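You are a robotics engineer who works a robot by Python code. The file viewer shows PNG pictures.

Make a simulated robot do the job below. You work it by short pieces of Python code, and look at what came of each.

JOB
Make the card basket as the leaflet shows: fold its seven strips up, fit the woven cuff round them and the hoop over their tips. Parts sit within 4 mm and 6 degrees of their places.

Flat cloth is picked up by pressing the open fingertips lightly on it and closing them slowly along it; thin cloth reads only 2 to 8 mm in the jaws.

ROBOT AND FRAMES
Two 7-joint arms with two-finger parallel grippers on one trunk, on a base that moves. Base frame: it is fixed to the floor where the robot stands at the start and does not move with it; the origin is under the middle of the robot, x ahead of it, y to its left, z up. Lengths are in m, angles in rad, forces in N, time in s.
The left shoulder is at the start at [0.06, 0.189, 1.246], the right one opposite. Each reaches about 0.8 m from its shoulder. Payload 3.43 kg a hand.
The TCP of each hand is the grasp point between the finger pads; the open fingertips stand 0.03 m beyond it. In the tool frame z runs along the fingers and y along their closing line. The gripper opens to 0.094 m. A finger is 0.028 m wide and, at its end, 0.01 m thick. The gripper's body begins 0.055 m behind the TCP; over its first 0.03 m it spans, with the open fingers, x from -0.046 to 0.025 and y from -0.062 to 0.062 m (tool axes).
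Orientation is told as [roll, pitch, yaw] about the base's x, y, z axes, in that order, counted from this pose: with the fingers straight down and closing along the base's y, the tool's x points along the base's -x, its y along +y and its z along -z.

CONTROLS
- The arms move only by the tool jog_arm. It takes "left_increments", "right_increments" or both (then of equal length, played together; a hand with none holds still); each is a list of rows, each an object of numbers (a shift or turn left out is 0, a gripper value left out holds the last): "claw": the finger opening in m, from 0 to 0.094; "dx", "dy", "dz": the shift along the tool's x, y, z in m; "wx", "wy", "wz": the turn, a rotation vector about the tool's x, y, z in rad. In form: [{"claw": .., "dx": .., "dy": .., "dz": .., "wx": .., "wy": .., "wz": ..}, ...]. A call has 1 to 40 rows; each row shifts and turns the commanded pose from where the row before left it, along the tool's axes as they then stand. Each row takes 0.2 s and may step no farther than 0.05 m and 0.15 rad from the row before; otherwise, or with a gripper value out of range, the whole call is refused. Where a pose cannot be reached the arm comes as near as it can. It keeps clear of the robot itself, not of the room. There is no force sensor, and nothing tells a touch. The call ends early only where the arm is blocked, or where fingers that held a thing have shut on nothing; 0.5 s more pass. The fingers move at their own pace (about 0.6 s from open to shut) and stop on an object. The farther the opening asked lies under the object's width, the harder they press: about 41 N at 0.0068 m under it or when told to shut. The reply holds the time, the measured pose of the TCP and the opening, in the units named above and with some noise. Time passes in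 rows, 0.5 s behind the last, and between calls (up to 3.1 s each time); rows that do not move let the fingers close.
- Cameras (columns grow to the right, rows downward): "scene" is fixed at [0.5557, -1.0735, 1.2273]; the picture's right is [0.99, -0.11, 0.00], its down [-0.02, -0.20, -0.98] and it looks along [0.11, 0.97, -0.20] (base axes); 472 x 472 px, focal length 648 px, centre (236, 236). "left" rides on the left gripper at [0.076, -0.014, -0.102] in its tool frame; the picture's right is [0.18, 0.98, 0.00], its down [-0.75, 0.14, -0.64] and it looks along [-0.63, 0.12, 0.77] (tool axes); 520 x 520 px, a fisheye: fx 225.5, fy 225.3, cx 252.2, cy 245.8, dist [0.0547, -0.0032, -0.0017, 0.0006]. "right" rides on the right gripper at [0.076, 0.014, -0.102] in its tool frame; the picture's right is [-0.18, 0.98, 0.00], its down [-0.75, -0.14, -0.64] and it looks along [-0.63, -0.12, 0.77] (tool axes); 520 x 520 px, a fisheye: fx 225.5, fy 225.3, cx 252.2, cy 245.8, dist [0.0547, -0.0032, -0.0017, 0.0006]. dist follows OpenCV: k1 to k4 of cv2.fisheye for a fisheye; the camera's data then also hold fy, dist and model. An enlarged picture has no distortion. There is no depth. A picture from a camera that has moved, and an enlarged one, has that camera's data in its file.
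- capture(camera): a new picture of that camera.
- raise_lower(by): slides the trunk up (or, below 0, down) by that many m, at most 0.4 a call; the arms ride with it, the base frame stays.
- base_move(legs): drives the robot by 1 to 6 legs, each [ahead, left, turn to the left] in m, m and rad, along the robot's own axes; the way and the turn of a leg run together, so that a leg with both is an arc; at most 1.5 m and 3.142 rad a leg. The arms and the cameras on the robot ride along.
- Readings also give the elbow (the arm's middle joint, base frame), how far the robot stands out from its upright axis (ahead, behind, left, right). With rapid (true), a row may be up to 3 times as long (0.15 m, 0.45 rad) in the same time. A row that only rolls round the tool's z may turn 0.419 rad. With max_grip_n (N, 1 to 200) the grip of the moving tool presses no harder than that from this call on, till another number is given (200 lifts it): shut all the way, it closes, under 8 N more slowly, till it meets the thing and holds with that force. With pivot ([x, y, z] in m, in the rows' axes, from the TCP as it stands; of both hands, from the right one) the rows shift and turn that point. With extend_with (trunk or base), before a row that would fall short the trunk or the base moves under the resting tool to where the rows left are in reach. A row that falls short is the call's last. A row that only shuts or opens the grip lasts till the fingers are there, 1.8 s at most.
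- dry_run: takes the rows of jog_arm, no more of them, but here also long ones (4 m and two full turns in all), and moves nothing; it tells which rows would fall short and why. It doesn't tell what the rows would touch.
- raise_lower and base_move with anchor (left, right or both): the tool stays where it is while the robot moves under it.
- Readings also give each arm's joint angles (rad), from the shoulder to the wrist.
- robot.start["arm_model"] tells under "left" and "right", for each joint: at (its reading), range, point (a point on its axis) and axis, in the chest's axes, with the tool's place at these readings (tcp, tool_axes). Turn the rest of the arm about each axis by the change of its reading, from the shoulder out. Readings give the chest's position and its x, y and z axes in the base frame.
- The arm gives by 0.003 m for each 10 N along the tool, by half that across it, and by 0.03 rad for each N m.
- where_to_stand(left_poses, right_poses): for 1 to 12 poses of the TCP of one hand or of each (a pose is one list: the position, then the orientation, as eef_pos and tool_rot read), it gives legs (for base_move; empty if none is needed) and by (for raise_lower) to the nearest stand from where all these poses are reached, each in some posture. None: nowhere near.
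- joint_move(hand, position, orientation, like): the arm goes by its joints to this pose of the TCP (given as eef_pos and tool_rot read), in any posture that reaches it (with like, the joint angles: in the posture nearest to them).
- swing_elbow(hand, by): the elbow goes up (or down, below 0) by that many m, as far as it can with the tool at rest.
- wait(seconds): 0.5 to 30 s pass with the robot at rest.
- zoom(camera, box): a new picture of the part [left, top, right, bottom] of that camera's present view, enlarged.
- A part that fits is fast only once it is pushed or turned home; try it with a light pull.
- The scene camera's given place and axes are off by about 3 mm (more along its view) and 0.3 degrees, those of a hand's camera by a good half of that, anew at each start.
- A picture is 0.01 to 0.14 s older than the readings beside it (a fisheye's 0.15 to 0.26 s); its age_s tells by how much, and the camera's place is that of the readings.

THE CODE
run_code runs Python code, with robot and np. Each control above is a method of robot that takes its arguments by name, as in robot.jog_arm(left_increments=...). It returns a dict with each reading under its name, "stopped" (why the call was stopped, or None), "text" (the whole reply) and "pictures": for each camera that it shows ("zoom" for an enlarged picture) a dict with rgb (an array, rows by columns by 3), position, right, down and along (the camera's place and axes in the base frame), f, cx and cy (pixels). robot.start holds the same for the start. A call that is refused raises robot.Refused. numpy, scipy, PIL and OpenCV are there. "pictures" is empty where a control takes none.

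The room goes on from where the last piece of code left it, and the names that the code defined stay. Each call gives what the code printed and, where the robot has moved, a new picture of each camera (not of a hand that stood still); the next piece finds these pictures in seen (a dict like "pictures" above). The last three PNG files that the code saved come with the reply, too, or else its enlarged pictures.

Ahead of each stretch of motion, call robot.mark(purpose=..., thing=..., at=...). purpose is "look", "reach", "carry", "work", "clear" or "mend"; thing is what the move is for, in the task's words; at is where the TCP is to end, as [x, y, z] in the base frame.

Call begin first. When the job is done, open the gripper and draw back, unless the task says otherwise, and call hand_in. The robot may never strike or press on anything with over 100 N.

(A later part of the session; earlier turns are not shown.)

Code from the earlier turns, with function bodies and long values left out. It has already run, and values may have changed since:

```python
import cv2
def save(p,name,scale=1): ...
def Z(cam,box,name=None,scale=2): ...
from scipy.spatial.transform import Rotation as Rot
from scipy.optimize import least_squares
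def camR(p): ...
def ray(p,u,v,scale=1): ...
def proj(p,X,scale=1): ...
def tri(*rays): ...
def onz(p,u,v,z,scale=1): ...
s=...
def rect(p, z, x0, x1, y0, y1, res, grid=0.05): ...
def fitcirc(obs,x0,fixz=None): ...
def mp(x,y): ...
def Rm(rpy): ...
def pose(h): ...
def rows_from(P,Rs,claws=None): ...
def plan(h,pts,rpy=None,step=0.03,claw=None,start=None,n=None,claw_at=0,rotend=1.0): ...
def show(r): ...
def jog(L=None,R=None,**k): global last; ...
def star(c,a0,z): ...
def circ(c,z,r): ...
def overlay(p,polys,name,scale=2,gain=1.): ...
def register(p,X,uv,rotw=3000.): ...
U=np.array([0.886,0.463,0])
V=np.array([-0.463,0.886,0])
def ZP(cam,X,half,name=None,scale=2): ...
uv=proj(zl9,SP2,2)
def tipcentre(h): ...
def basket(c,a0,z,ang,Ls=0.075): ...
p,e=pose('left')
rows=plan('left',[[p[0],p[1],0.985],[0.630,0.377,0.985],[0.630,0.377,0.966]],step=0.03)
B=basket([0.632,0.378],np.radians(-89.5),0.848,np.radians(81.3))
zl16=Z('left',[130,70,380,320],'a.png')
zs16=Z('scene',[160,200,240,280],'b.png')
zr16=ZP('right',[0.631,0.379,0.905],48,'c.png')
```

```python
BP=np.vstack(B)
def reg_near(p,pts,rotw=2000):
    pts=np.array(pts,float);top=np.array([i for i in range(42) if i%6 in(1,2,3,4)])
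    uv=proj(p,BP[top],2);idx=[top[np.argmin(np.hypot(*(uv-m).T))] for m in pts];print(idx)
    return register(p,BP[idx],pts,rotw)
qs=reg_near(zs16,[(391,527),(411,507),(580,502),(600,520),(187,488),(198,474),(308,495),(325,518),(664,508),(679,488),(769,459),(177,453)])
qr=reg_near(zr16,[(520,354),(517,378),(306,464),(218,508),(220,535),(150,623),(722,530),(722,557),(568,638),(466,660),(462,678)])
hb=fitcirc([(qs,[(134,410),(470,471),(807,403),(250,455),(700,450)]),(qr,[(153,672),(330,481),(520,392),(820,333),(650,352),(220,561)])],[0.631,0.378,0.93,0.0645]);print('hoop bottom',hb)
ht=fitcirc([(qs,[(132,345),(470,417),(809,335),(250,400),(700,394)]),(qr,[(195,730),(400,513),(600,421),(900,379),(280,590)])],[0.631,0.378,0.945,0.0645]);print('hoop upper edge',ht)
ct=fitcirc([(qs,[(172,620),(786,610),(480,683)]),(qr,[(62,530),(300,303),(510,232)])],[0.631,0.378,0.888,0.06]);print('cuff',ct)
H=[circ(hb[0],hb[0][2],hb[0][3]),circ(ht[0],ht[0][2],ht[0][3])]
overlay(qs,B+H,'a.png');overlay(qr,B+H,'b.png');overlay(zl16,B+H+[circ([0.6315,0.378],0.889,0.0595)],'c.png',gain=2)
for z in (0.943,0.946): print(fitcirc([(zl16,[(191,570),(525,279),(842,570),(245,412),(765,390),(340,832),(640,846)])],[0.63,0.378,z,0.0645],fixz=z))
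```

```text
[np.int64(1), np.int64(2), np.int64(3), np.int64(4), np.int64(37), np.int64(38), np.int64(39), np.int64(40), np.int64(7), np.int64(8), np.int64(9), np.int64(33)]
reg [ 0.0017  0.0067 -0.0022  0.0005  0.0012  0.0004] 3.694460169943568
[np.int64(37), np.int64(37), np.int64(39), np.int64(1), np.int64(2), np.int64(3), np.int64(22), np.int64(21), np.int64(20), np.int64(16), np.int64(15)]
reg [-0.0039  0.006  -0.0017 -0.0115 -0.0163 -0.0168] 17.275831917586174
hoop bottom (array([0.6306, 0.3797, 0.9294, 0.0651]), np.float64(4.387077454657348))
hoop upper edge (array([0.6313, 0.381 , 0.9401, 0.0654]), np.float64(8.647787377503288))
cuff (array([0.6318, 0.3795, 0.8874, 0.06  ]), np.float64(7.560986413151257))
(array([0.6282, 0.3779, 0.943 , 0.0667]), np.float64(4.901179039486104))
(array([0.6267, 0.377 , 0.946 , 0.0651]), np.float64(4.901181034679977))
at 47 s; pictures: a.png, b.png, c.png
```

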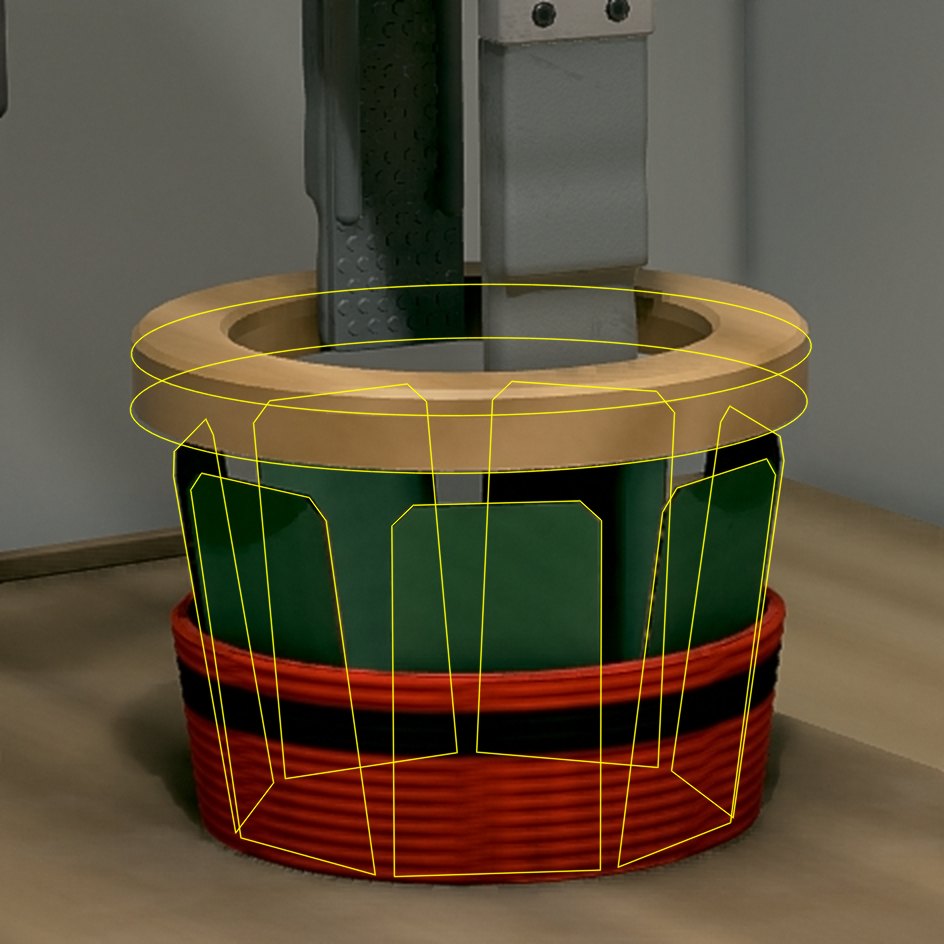

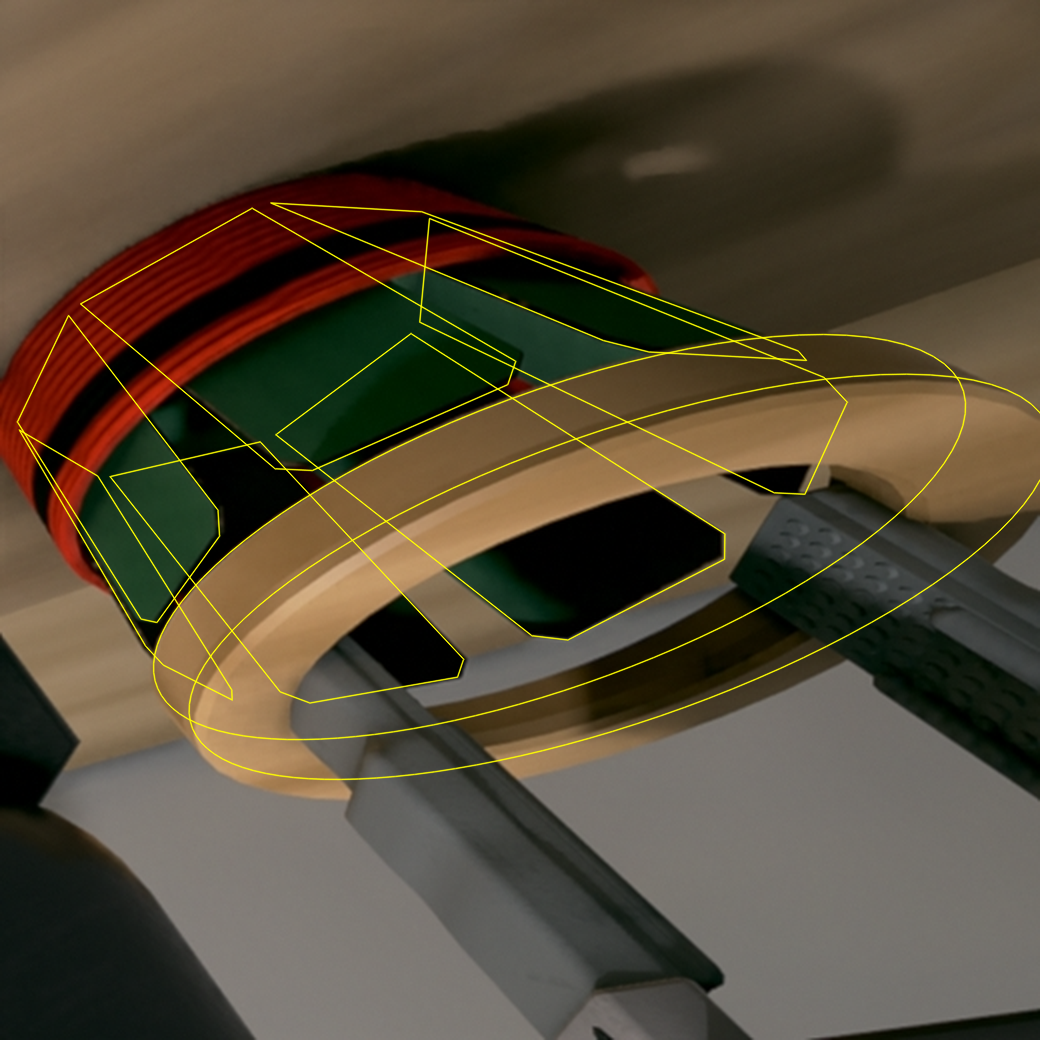

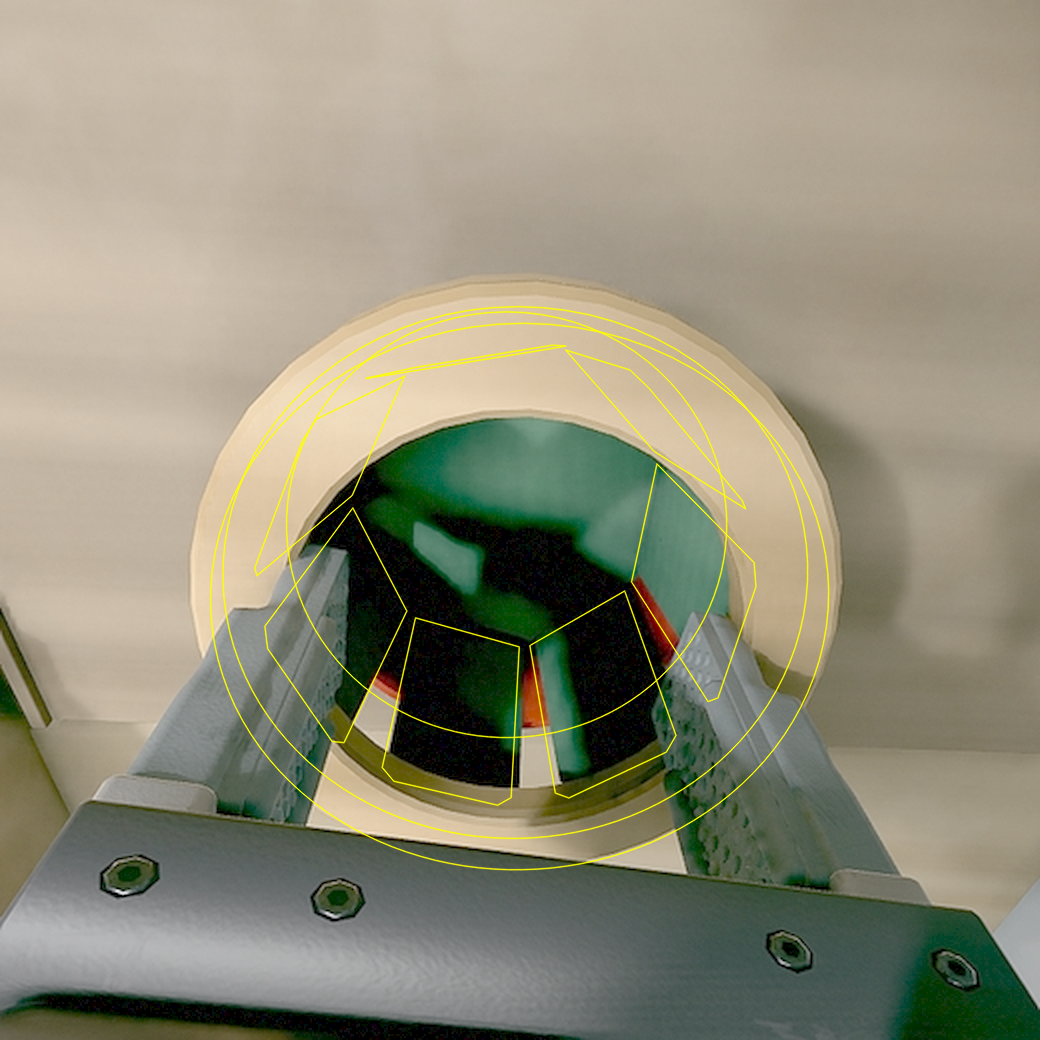

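```python
qr=register(zr16,BP[[37,38,39,1,2,3,22,21,20,16,15]],np.array([(521,354),(517,378),(306,464),(218,508),(220,535),(152,623),(722,530),(722,557),(568,638),(466,660),(462,678)],float),4000)
hb=fitcirc([(qs,[(134,410),(470,471),(807,403),(250,455),(700,450)]),(qr,[(153,672),(330,481),(520,392),(820,333),(650,352),(220,561)])],[0.631,0.378,0.93,0.0645]);print('hoop bottom',hb)
hi=fitcirc([(qs,[(228,335),(713,327)]),(qr,[(291,715),(400,596),(560,518),(760,468)]),],[0.631,0.378,0.944,0.046],fixz=0.9435);print('hoop inner',hi)
hib=fitcirc([(qs,[(475,340),(305,357)]),(qr,[(450,702),(560,675),(660,632),(725,594)]),],[0.631,0.378,0.931,0.046],fixz=0.931);print('hoop inner bottom',hib)
for c in ([0.6305,0.378],):
    H=[circ(c,0.9293,0.0645),circ(c,0.9423,0.0645),circ(c,0.9443,0.0463),circ(c,0.931,0.0452)]
    overlay(qs,H+B,'a.png');overlay(qr,H+B,'b.png')
```

```text
reg [ 0.0036  0.0062 -0.0043  0.0001 -0.0041 -0.0086] 7.96001987052
hoop bottom (array([0.631 , 0.3785, 0.9299, 0.0646]), np.float64(2.339364522527111))
hoop inner (array([0.6317, 0.3791, 0.9435, 0.0465]), np.float64(4.27197883204967))
hoop inner bottom (array([0.6303, 0.3793, 0.931 , 0.0506]), np.float64(3.9808327450147503))
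at 47 s; pictures: a.png, b.png
```

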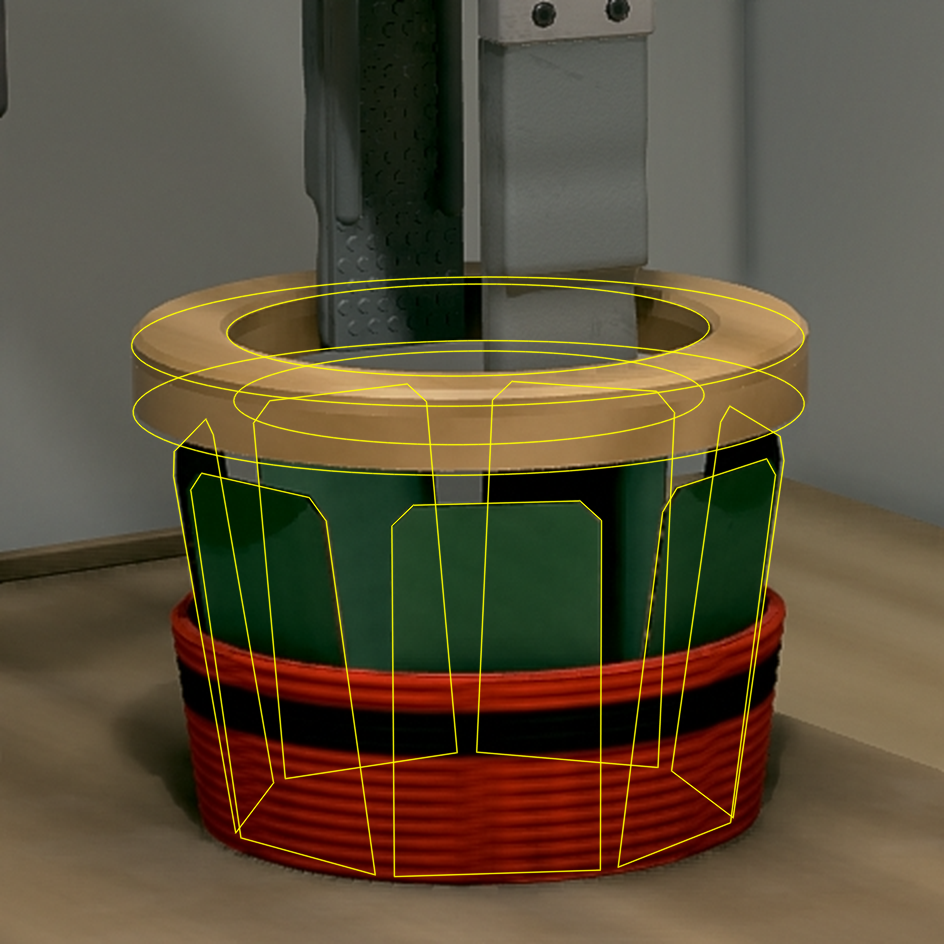

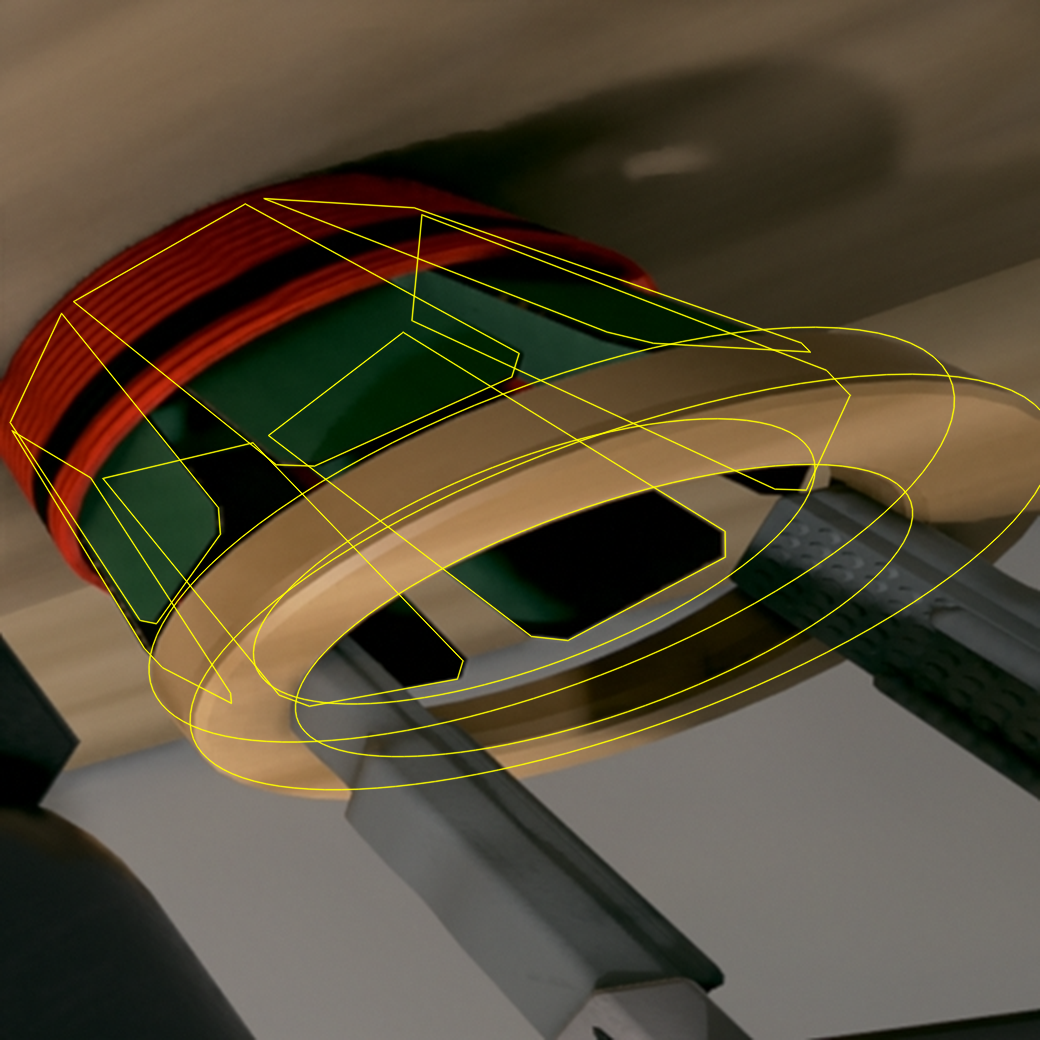

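```python
p,e=pose('left');ph0=p.copy()
robot.mark(purpose='carry',thing='hoop over the tips of the strips',at=[0.631,0.3772,0.947])
jog(L=plan('left',[p+[0.0012,0.0002,-0.004],p+[0.0012,0.0002,-0.0125]],n=5))
print(pose('left')[0]-ph0)
zl17=Z('left',[130,70,380,320],'a.png')
zs17=Z('scene',[160,200,240,280],'b.png')
zr17=ZP('right',[0.631,0.379,0.905],48,'c.png')
```

```text
t 48.2 stopped None
left [0.6299, 0.377, 0.9513] [0.0, 0.001, 0.354] 0.0713 q [-0.157, 0.981, 0.267, 1.223, 0.0, 0.67, 0.026] elbow [0.4446, 0.3139, 1.3481]
right [0.4985, 0.1124, 0.9738] [0.003, -0.006, 0.047] 0.0501 q [-0.494, 0.49, 0.452, 2.149, -0.072, 0.044, 1.004] elbow [0.4672, 0.0718, 1.4495]
[ 0.0001 -0.0002 -0.0146]
at 49 s; pictures: scene, left, a.png, b.png, c.png
```

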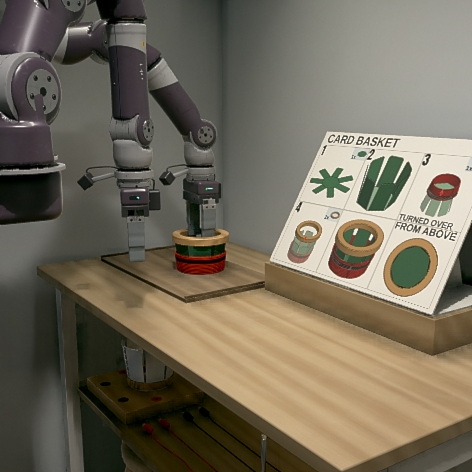

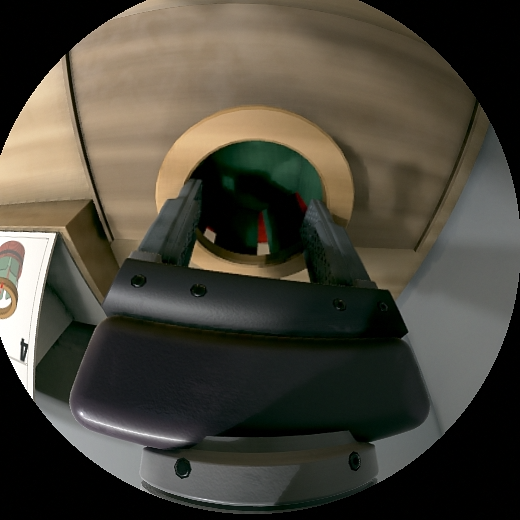

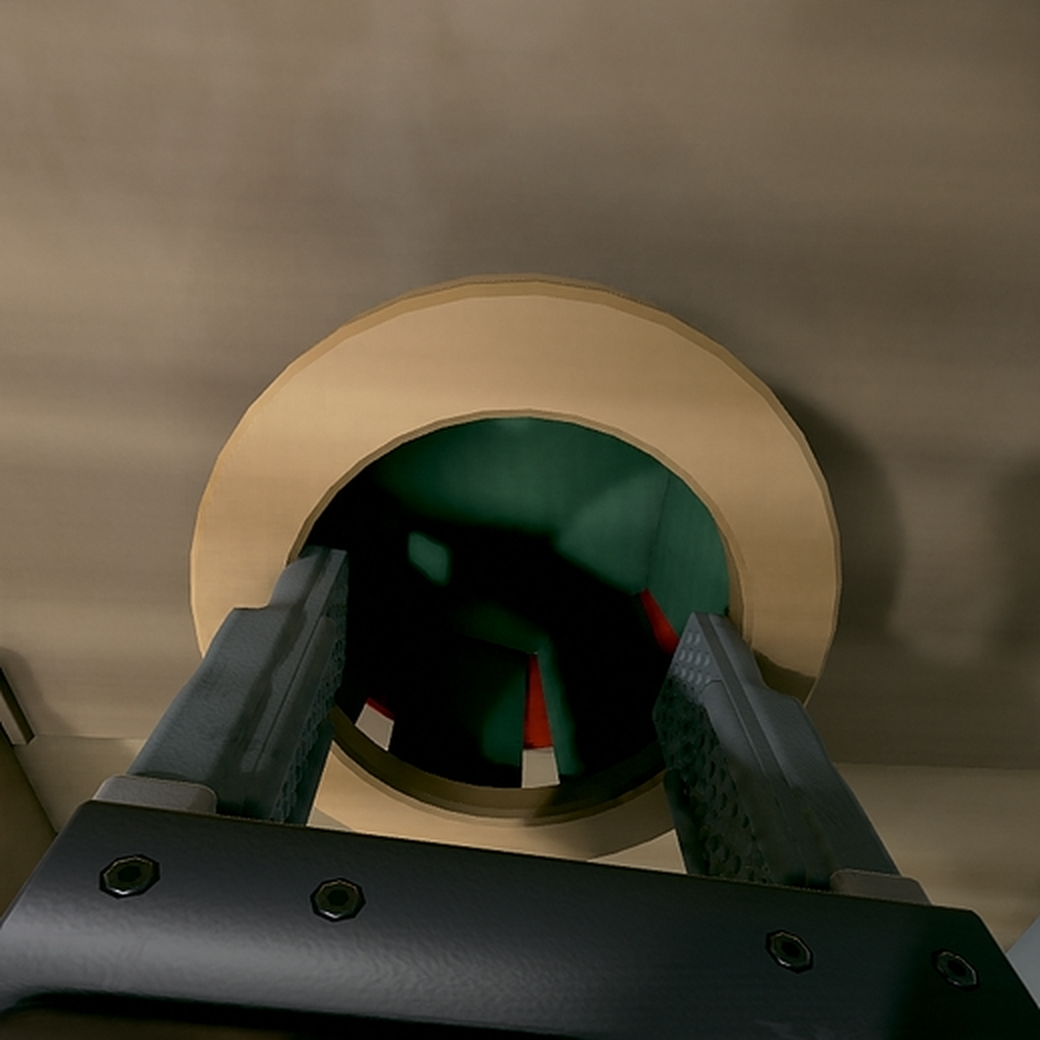

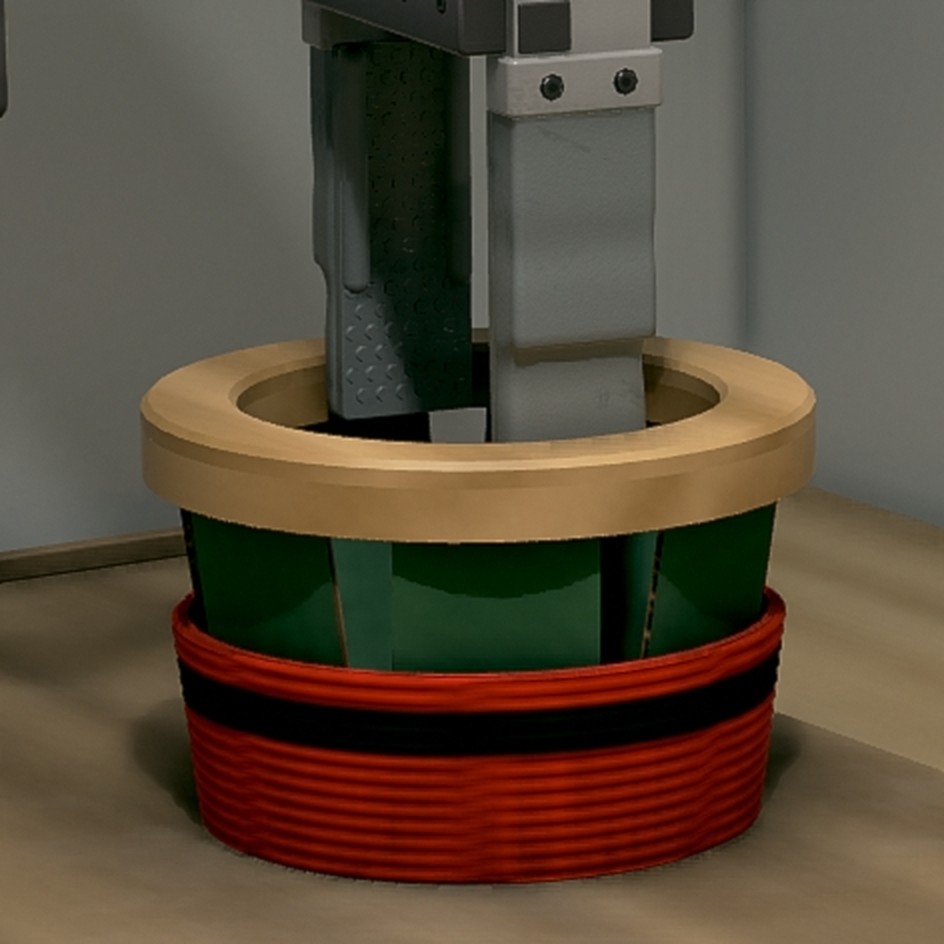

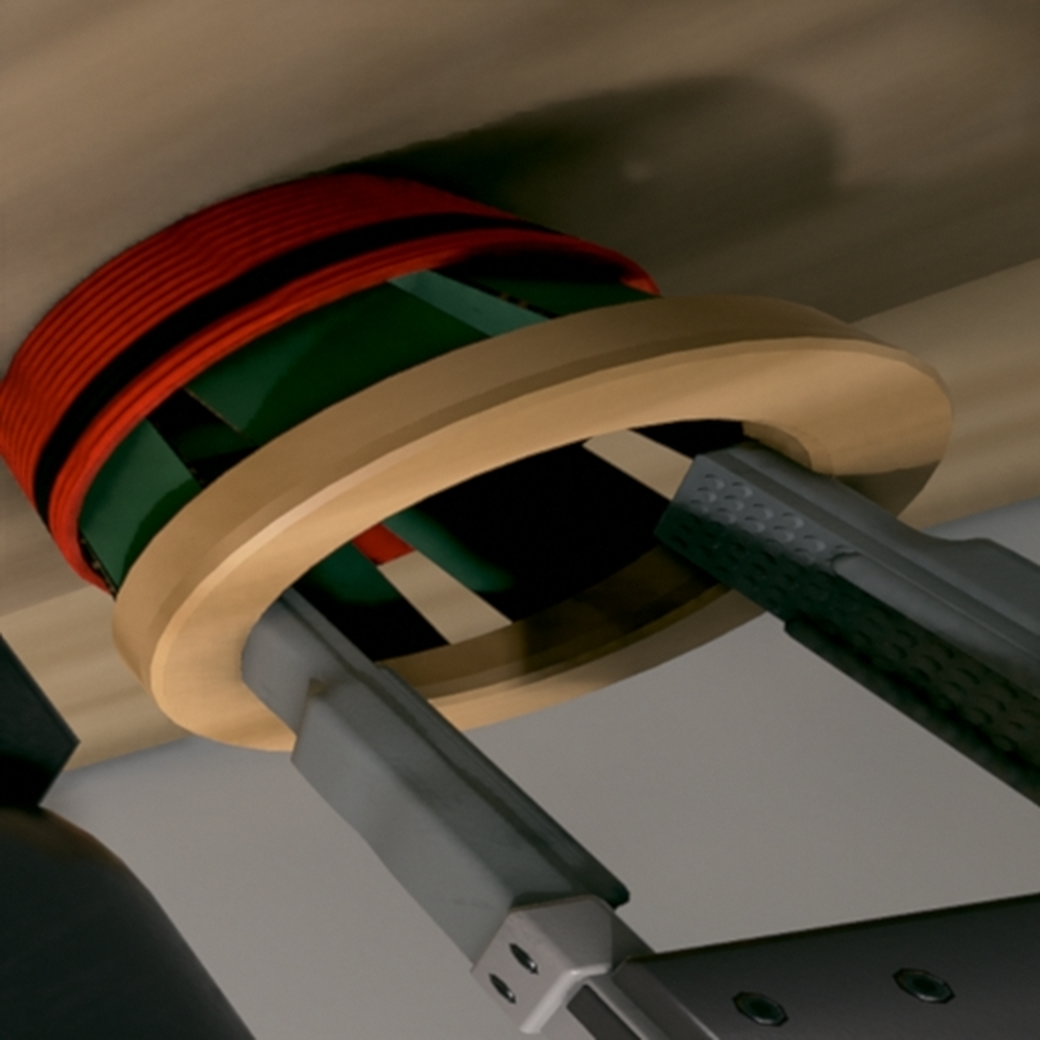

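```python
p,e=pose('left');ph1=p.copy()
robot.mark(purpose='work',thing='hoop pressed home over the tips',at=[0.630,0.377,0.945])
jog(L=plan('left',[p+[0,0,-0.010]],n=5))
print(pose('left')[0]-ph1)
zl18=Z('left',[130,70,380,320],'a.png')
zs18=Z('scene',[160,200,240,280],'b.png')
zr18=ZP('right',[0.631,0.379,0.905],48,'c.png')
```

```text
t 50.1 stopped None
left [0.6313, 0.3776, 0.9471] [-0.003, -0.002, 0.354] 0.0713 q [-0.155, 1.002, 0.264, 1.204, 0.003, 0.672, 0.021] elbow [0.4444, 0.3155, 1.3432]
right [0.4963, 0.1115, 0.9747] [0.003, -0.006, 0.047] 0.0501 q [-0.494, 0.494, 0.45, 2.147, -0.07, 0.042, 1.002] elbow [0.4672, 0.0718, 1.4495]
[ 0.0014  0.0006 -0.0042]
at 51 s; pictures: scene, left, a.png, b.png, c.png
```

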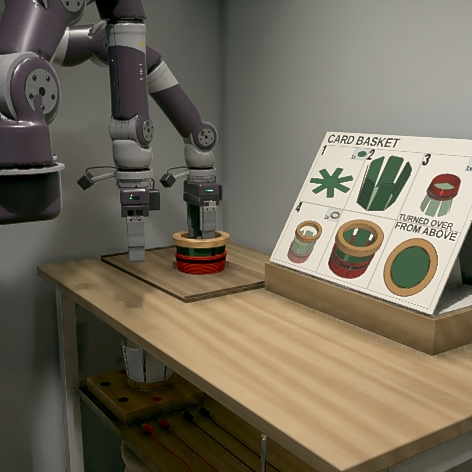

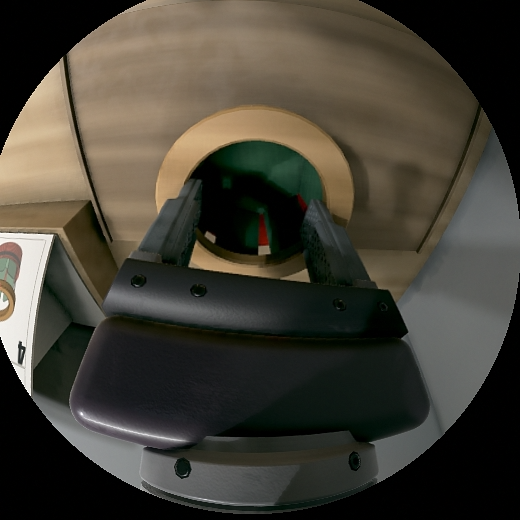

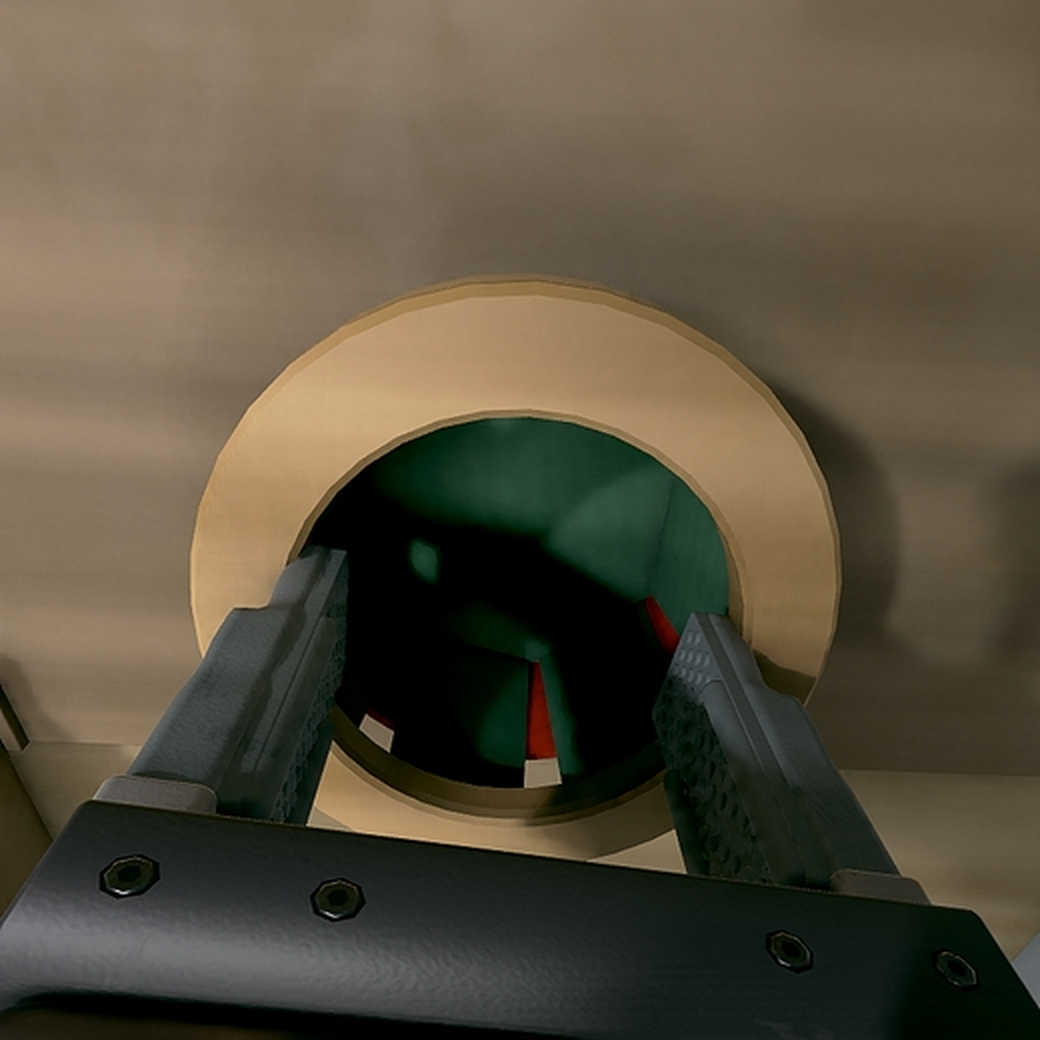

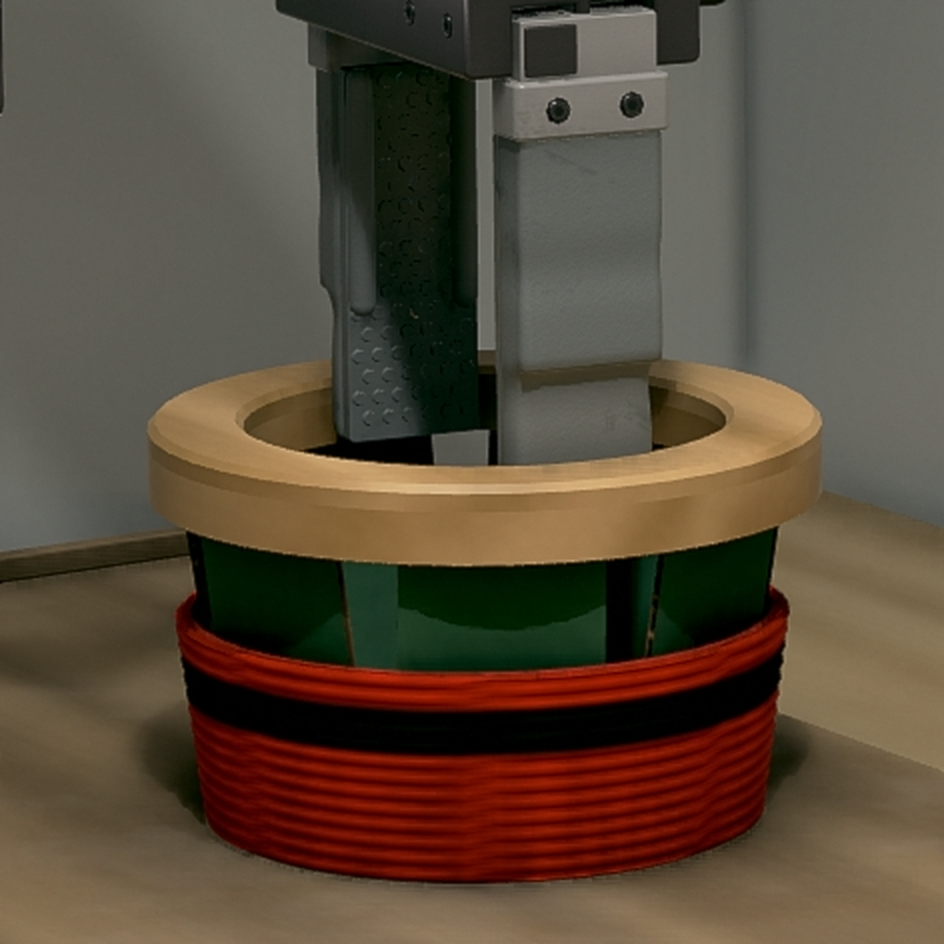

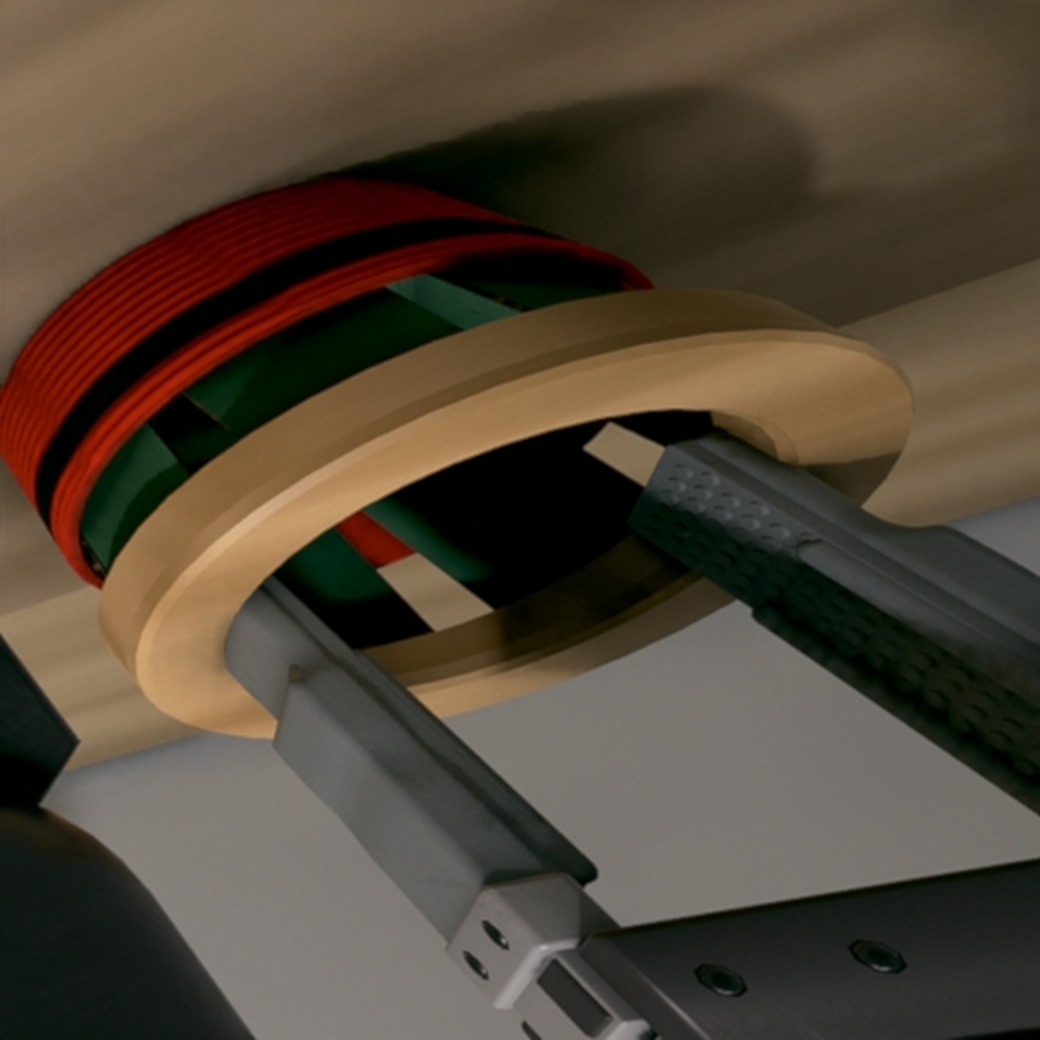

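```python
zL=z['pictures']['zoom']
# frame corners of the panel grid in the first enlargement
img=np.array([(268,113),(730,152),(38,631),(748,860),(480,131),(360,409),(597,458),(465,770),(233,693),(158,371)],float)
g2d=np.array([(0,0),(2,0),(0,2),(3,2),(1,0),(1,1),(2,1),(2,2),(1,2),(0,1)],float)
def plane(x,ab):
    Rr=Rot.from_rotvec(x[3:6]).as_matrix();a=Rr@(-V);b=Rr@(-U*0.5+[0,0,-0.866])
    return x[:3]+np.outer(ab[:,0]*0.14,a)+np.outer(ab[:,1]*x[6],b)
s=least_squares(lambda x:(proj(zL,plane(x,g2d),2)-img).ravel(),[0.88,0.28,1.12,0,0,0,0.13],x_scale=0.01);print(s.x,np.abs(s.fun).max())
zp=Z('scene',[312,205,402,295])
Wd=900;Hd=int(Wd*s.x[6]/0.14)
A,Bq=np.meshgrid(np.linspace(1,2,Wd),np.linspace(1,2,Hd))
uv=proj(zp,plane(s.x,np.c_[A.ravel(),Bq.ravel()])).astype(np.float32)
save(cv2.remap(np.ascontiguousarray(zp['rgb']),uv[:,0].reshape(A.shape),uv[:,1].reshape(A.shape),cv2.INTER_CUBIC),'a.png')
def same(q,p):
    o=dict(p);o.update({k:q[k] for k in('position','right','down','along')});return o
print(fitcirc([(same(qs,zs18),[(150,502),(485,566),(820,495)]),(same(qr,zr18),[(99,618),(700,288),(520,312),(190,479)])],[0.632,0.378,0.911,0.0645]))
print(fitcirc([(same(qs,zs18),[(204,822),(485,882),(764,815)]),(same(qr,zr18),[(350,178),(200,216),(60,315)])],[0.632,0.378,0.847,0.055]))
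```

```text
Traceback (most recent call last):
  File "code33", line 2, in <module>
    zL=z['pictures']['zoom']
       ~^^^^^^^^^^^^
TypeError: 'float' object is not subscriptable
at 51 s; pictures: none, as the robot has not moved
```

```python
zL=Z('scene',[265,120,472,327])
img=np.array([(268,113),(730,152),(38,631),(748,860),(480,131),(360,409),(597,458),(465,770),(233,693),(158,371)],float)
g2d=np.array([(0,0),(2,0),(0,2),(3,2),(1,0),(1,1),(2,1),(2,2),(1,2),(0,1)],float)
def plane(x,ab):
    Rr=Rot.from_rotvec(x[3:6]).as_matrix();a=Rr@(-V);b=Rr@(-U*0.5+[0,0,-0.866])
    return x[:3]+np.outer(ab[:,0]*0.14,a)+np.outer(ab[:,1]*x[6],b)
s=least_squares(lambda x:(proj(zL,plane(x,g2d),2)-img).ravel(),[0.88,0.28,1.12,0,0,0,0.13],x_scale=0.01);print(s.x,np.abs(s.fun).max())
zp=Z('scene',[312,205,402,295])
Wd=900;Hd=int(Wd*s.x[6]/0.14)
A,Bq=np.meshgrid(np.linspace(1,2,Wd),np.linspace(1,2,Hd))
uv=proj(zp,plane(s.x,np.c_[A.ravel(),Bq.ravel()])).astype(np.float32)
save(cv2.remap(np.ascontiguousarray(zp['rgb']),uv[:,0].reshape(A.shape),uv[:,1].reshape(A.shape),cv2.INTER_CUBIC),'a.png')
def same(q,p):
    o=dict(p);o.update({k:q[k] for k in('position','right','down','along')});return o
print(fitcirc([(same(qs,zs18),[(150,502),(485,566),(820,495)]),(same(qr,zr18),[(99,618),(700,288),(520,312),(190,479)])],[0.632,0.378,0.911,0.0645]))
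print(fitcirc([(same(qs,zs18),[(204,822),(485,882),(764,815)]),(same(qr,zr18),[(350,178),(200,216),(60,315)])],[0.632,0.378,0.847,0.055]))
```

```text
[ 0.9049  0.3405  1.1327  0.0031 -0.0041  0.0056  0.1376] 2.6452582664488773
(array([0.6338, 0.3793, 0.9119, 0.0645]), np.float64(2.3974861437548296))
(array([0.6335, 0.3824, 0.8482, 0.0545]), np.float64(6.653931776211437))
at 53 s; pictures: a.png
```

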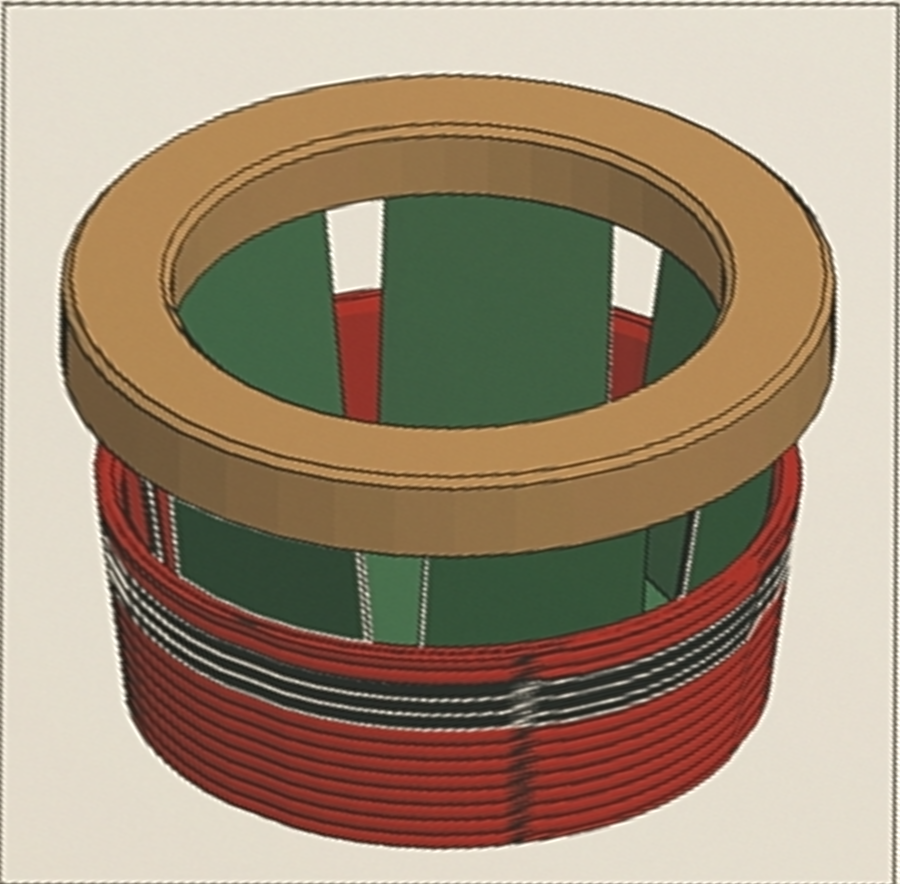

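```python
robot.mark(purpose='work',thing='hoop, light pull to check the fits',at=[0.631,0.3775,0.953])
jog(L=[{'dz':-0.003},{'dz':-0.003},{'dz':-0.003},{'dz':-0.0025}])
zs19=Z('scene',[160,200,240,280],'b.png')
zr19=ZP('right',[0.631,0.379,0.89],48,'c.png')
```

```text
t 54.2 stopped None
left [0.6307, 0.3773, 0.9532] [0.0, 0.003, 0.353] 0.0713 q [-0.157, 0.979, 0.267, 1.222, 0.0, 0.674, 0.026] elbow [0.4438, 0.3146, 1.3511]
right [0.4978, 0.1122, 0.9732] [0.003, -0.006, 0.047] 0.0501 q [-0.494, 0.49, 0.45, 2.149, -0.072, 0.044, 1.004] elbow [0.4672, 0.0718, 1.4495]
at 55 s; pictures: scene, left, b.png, c.png
```

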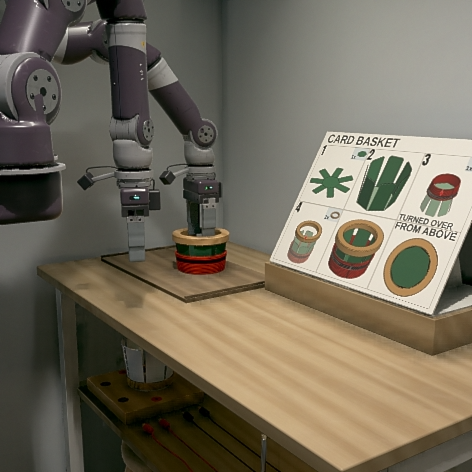

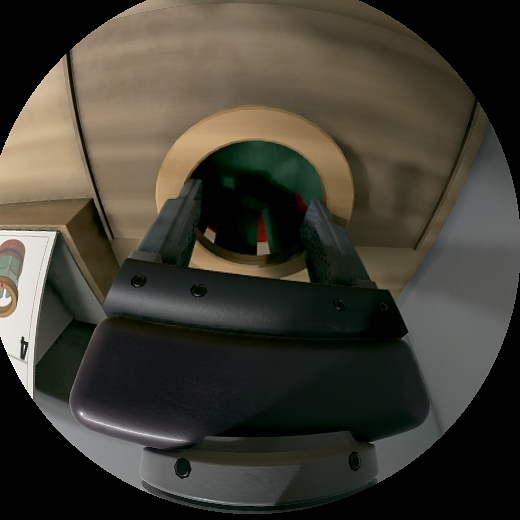

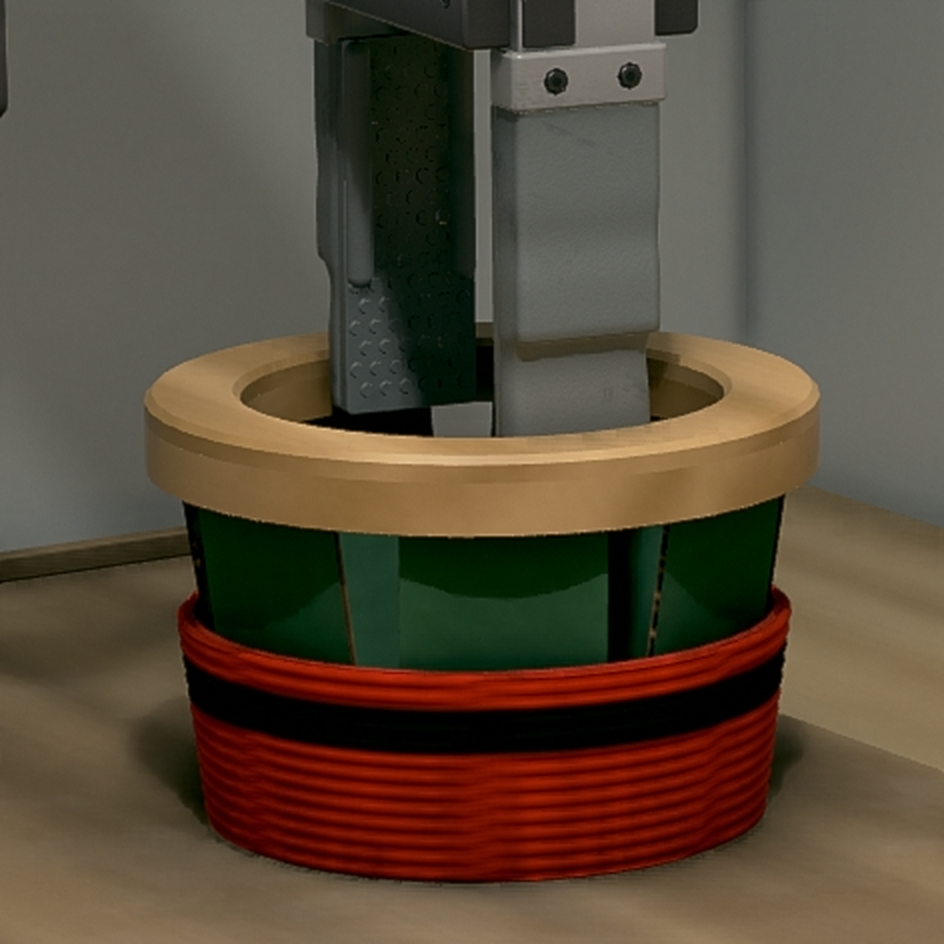

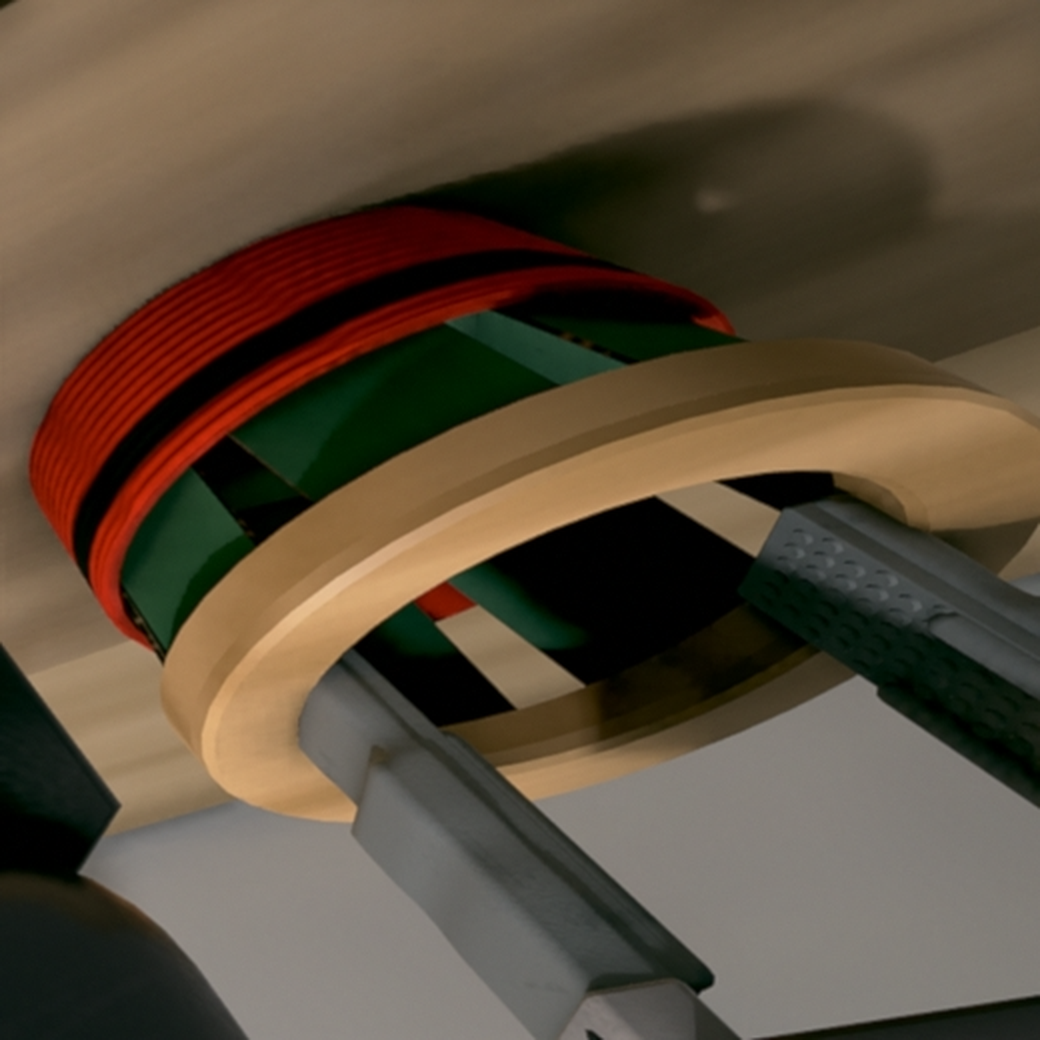

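```python
zl19=Z('left',[130,70,380,320])
def g_(p,box,gm=2.2,sc=4):
    a=p['rgb'][box[1]:box[3],box[0]:box[2]];a=(255*(a/255.)**(1/gm)).astype(np.uint8)
    return cv2.resize(a,None,fx=sc,fy=sc,interpolation=cv2.INTER_CUBIC)
save(np.hstack([g_(p,(235,220,350,410)) for p in (zl17,zl18,zl19)]),'a.png')
save(np.vstack([g_(p,(70,240,420,360),1.6,3) for p in (zs17,zs18,zs19)]),'b.png')
```

```text
at 57 s; pictures: a.png, b.png
```

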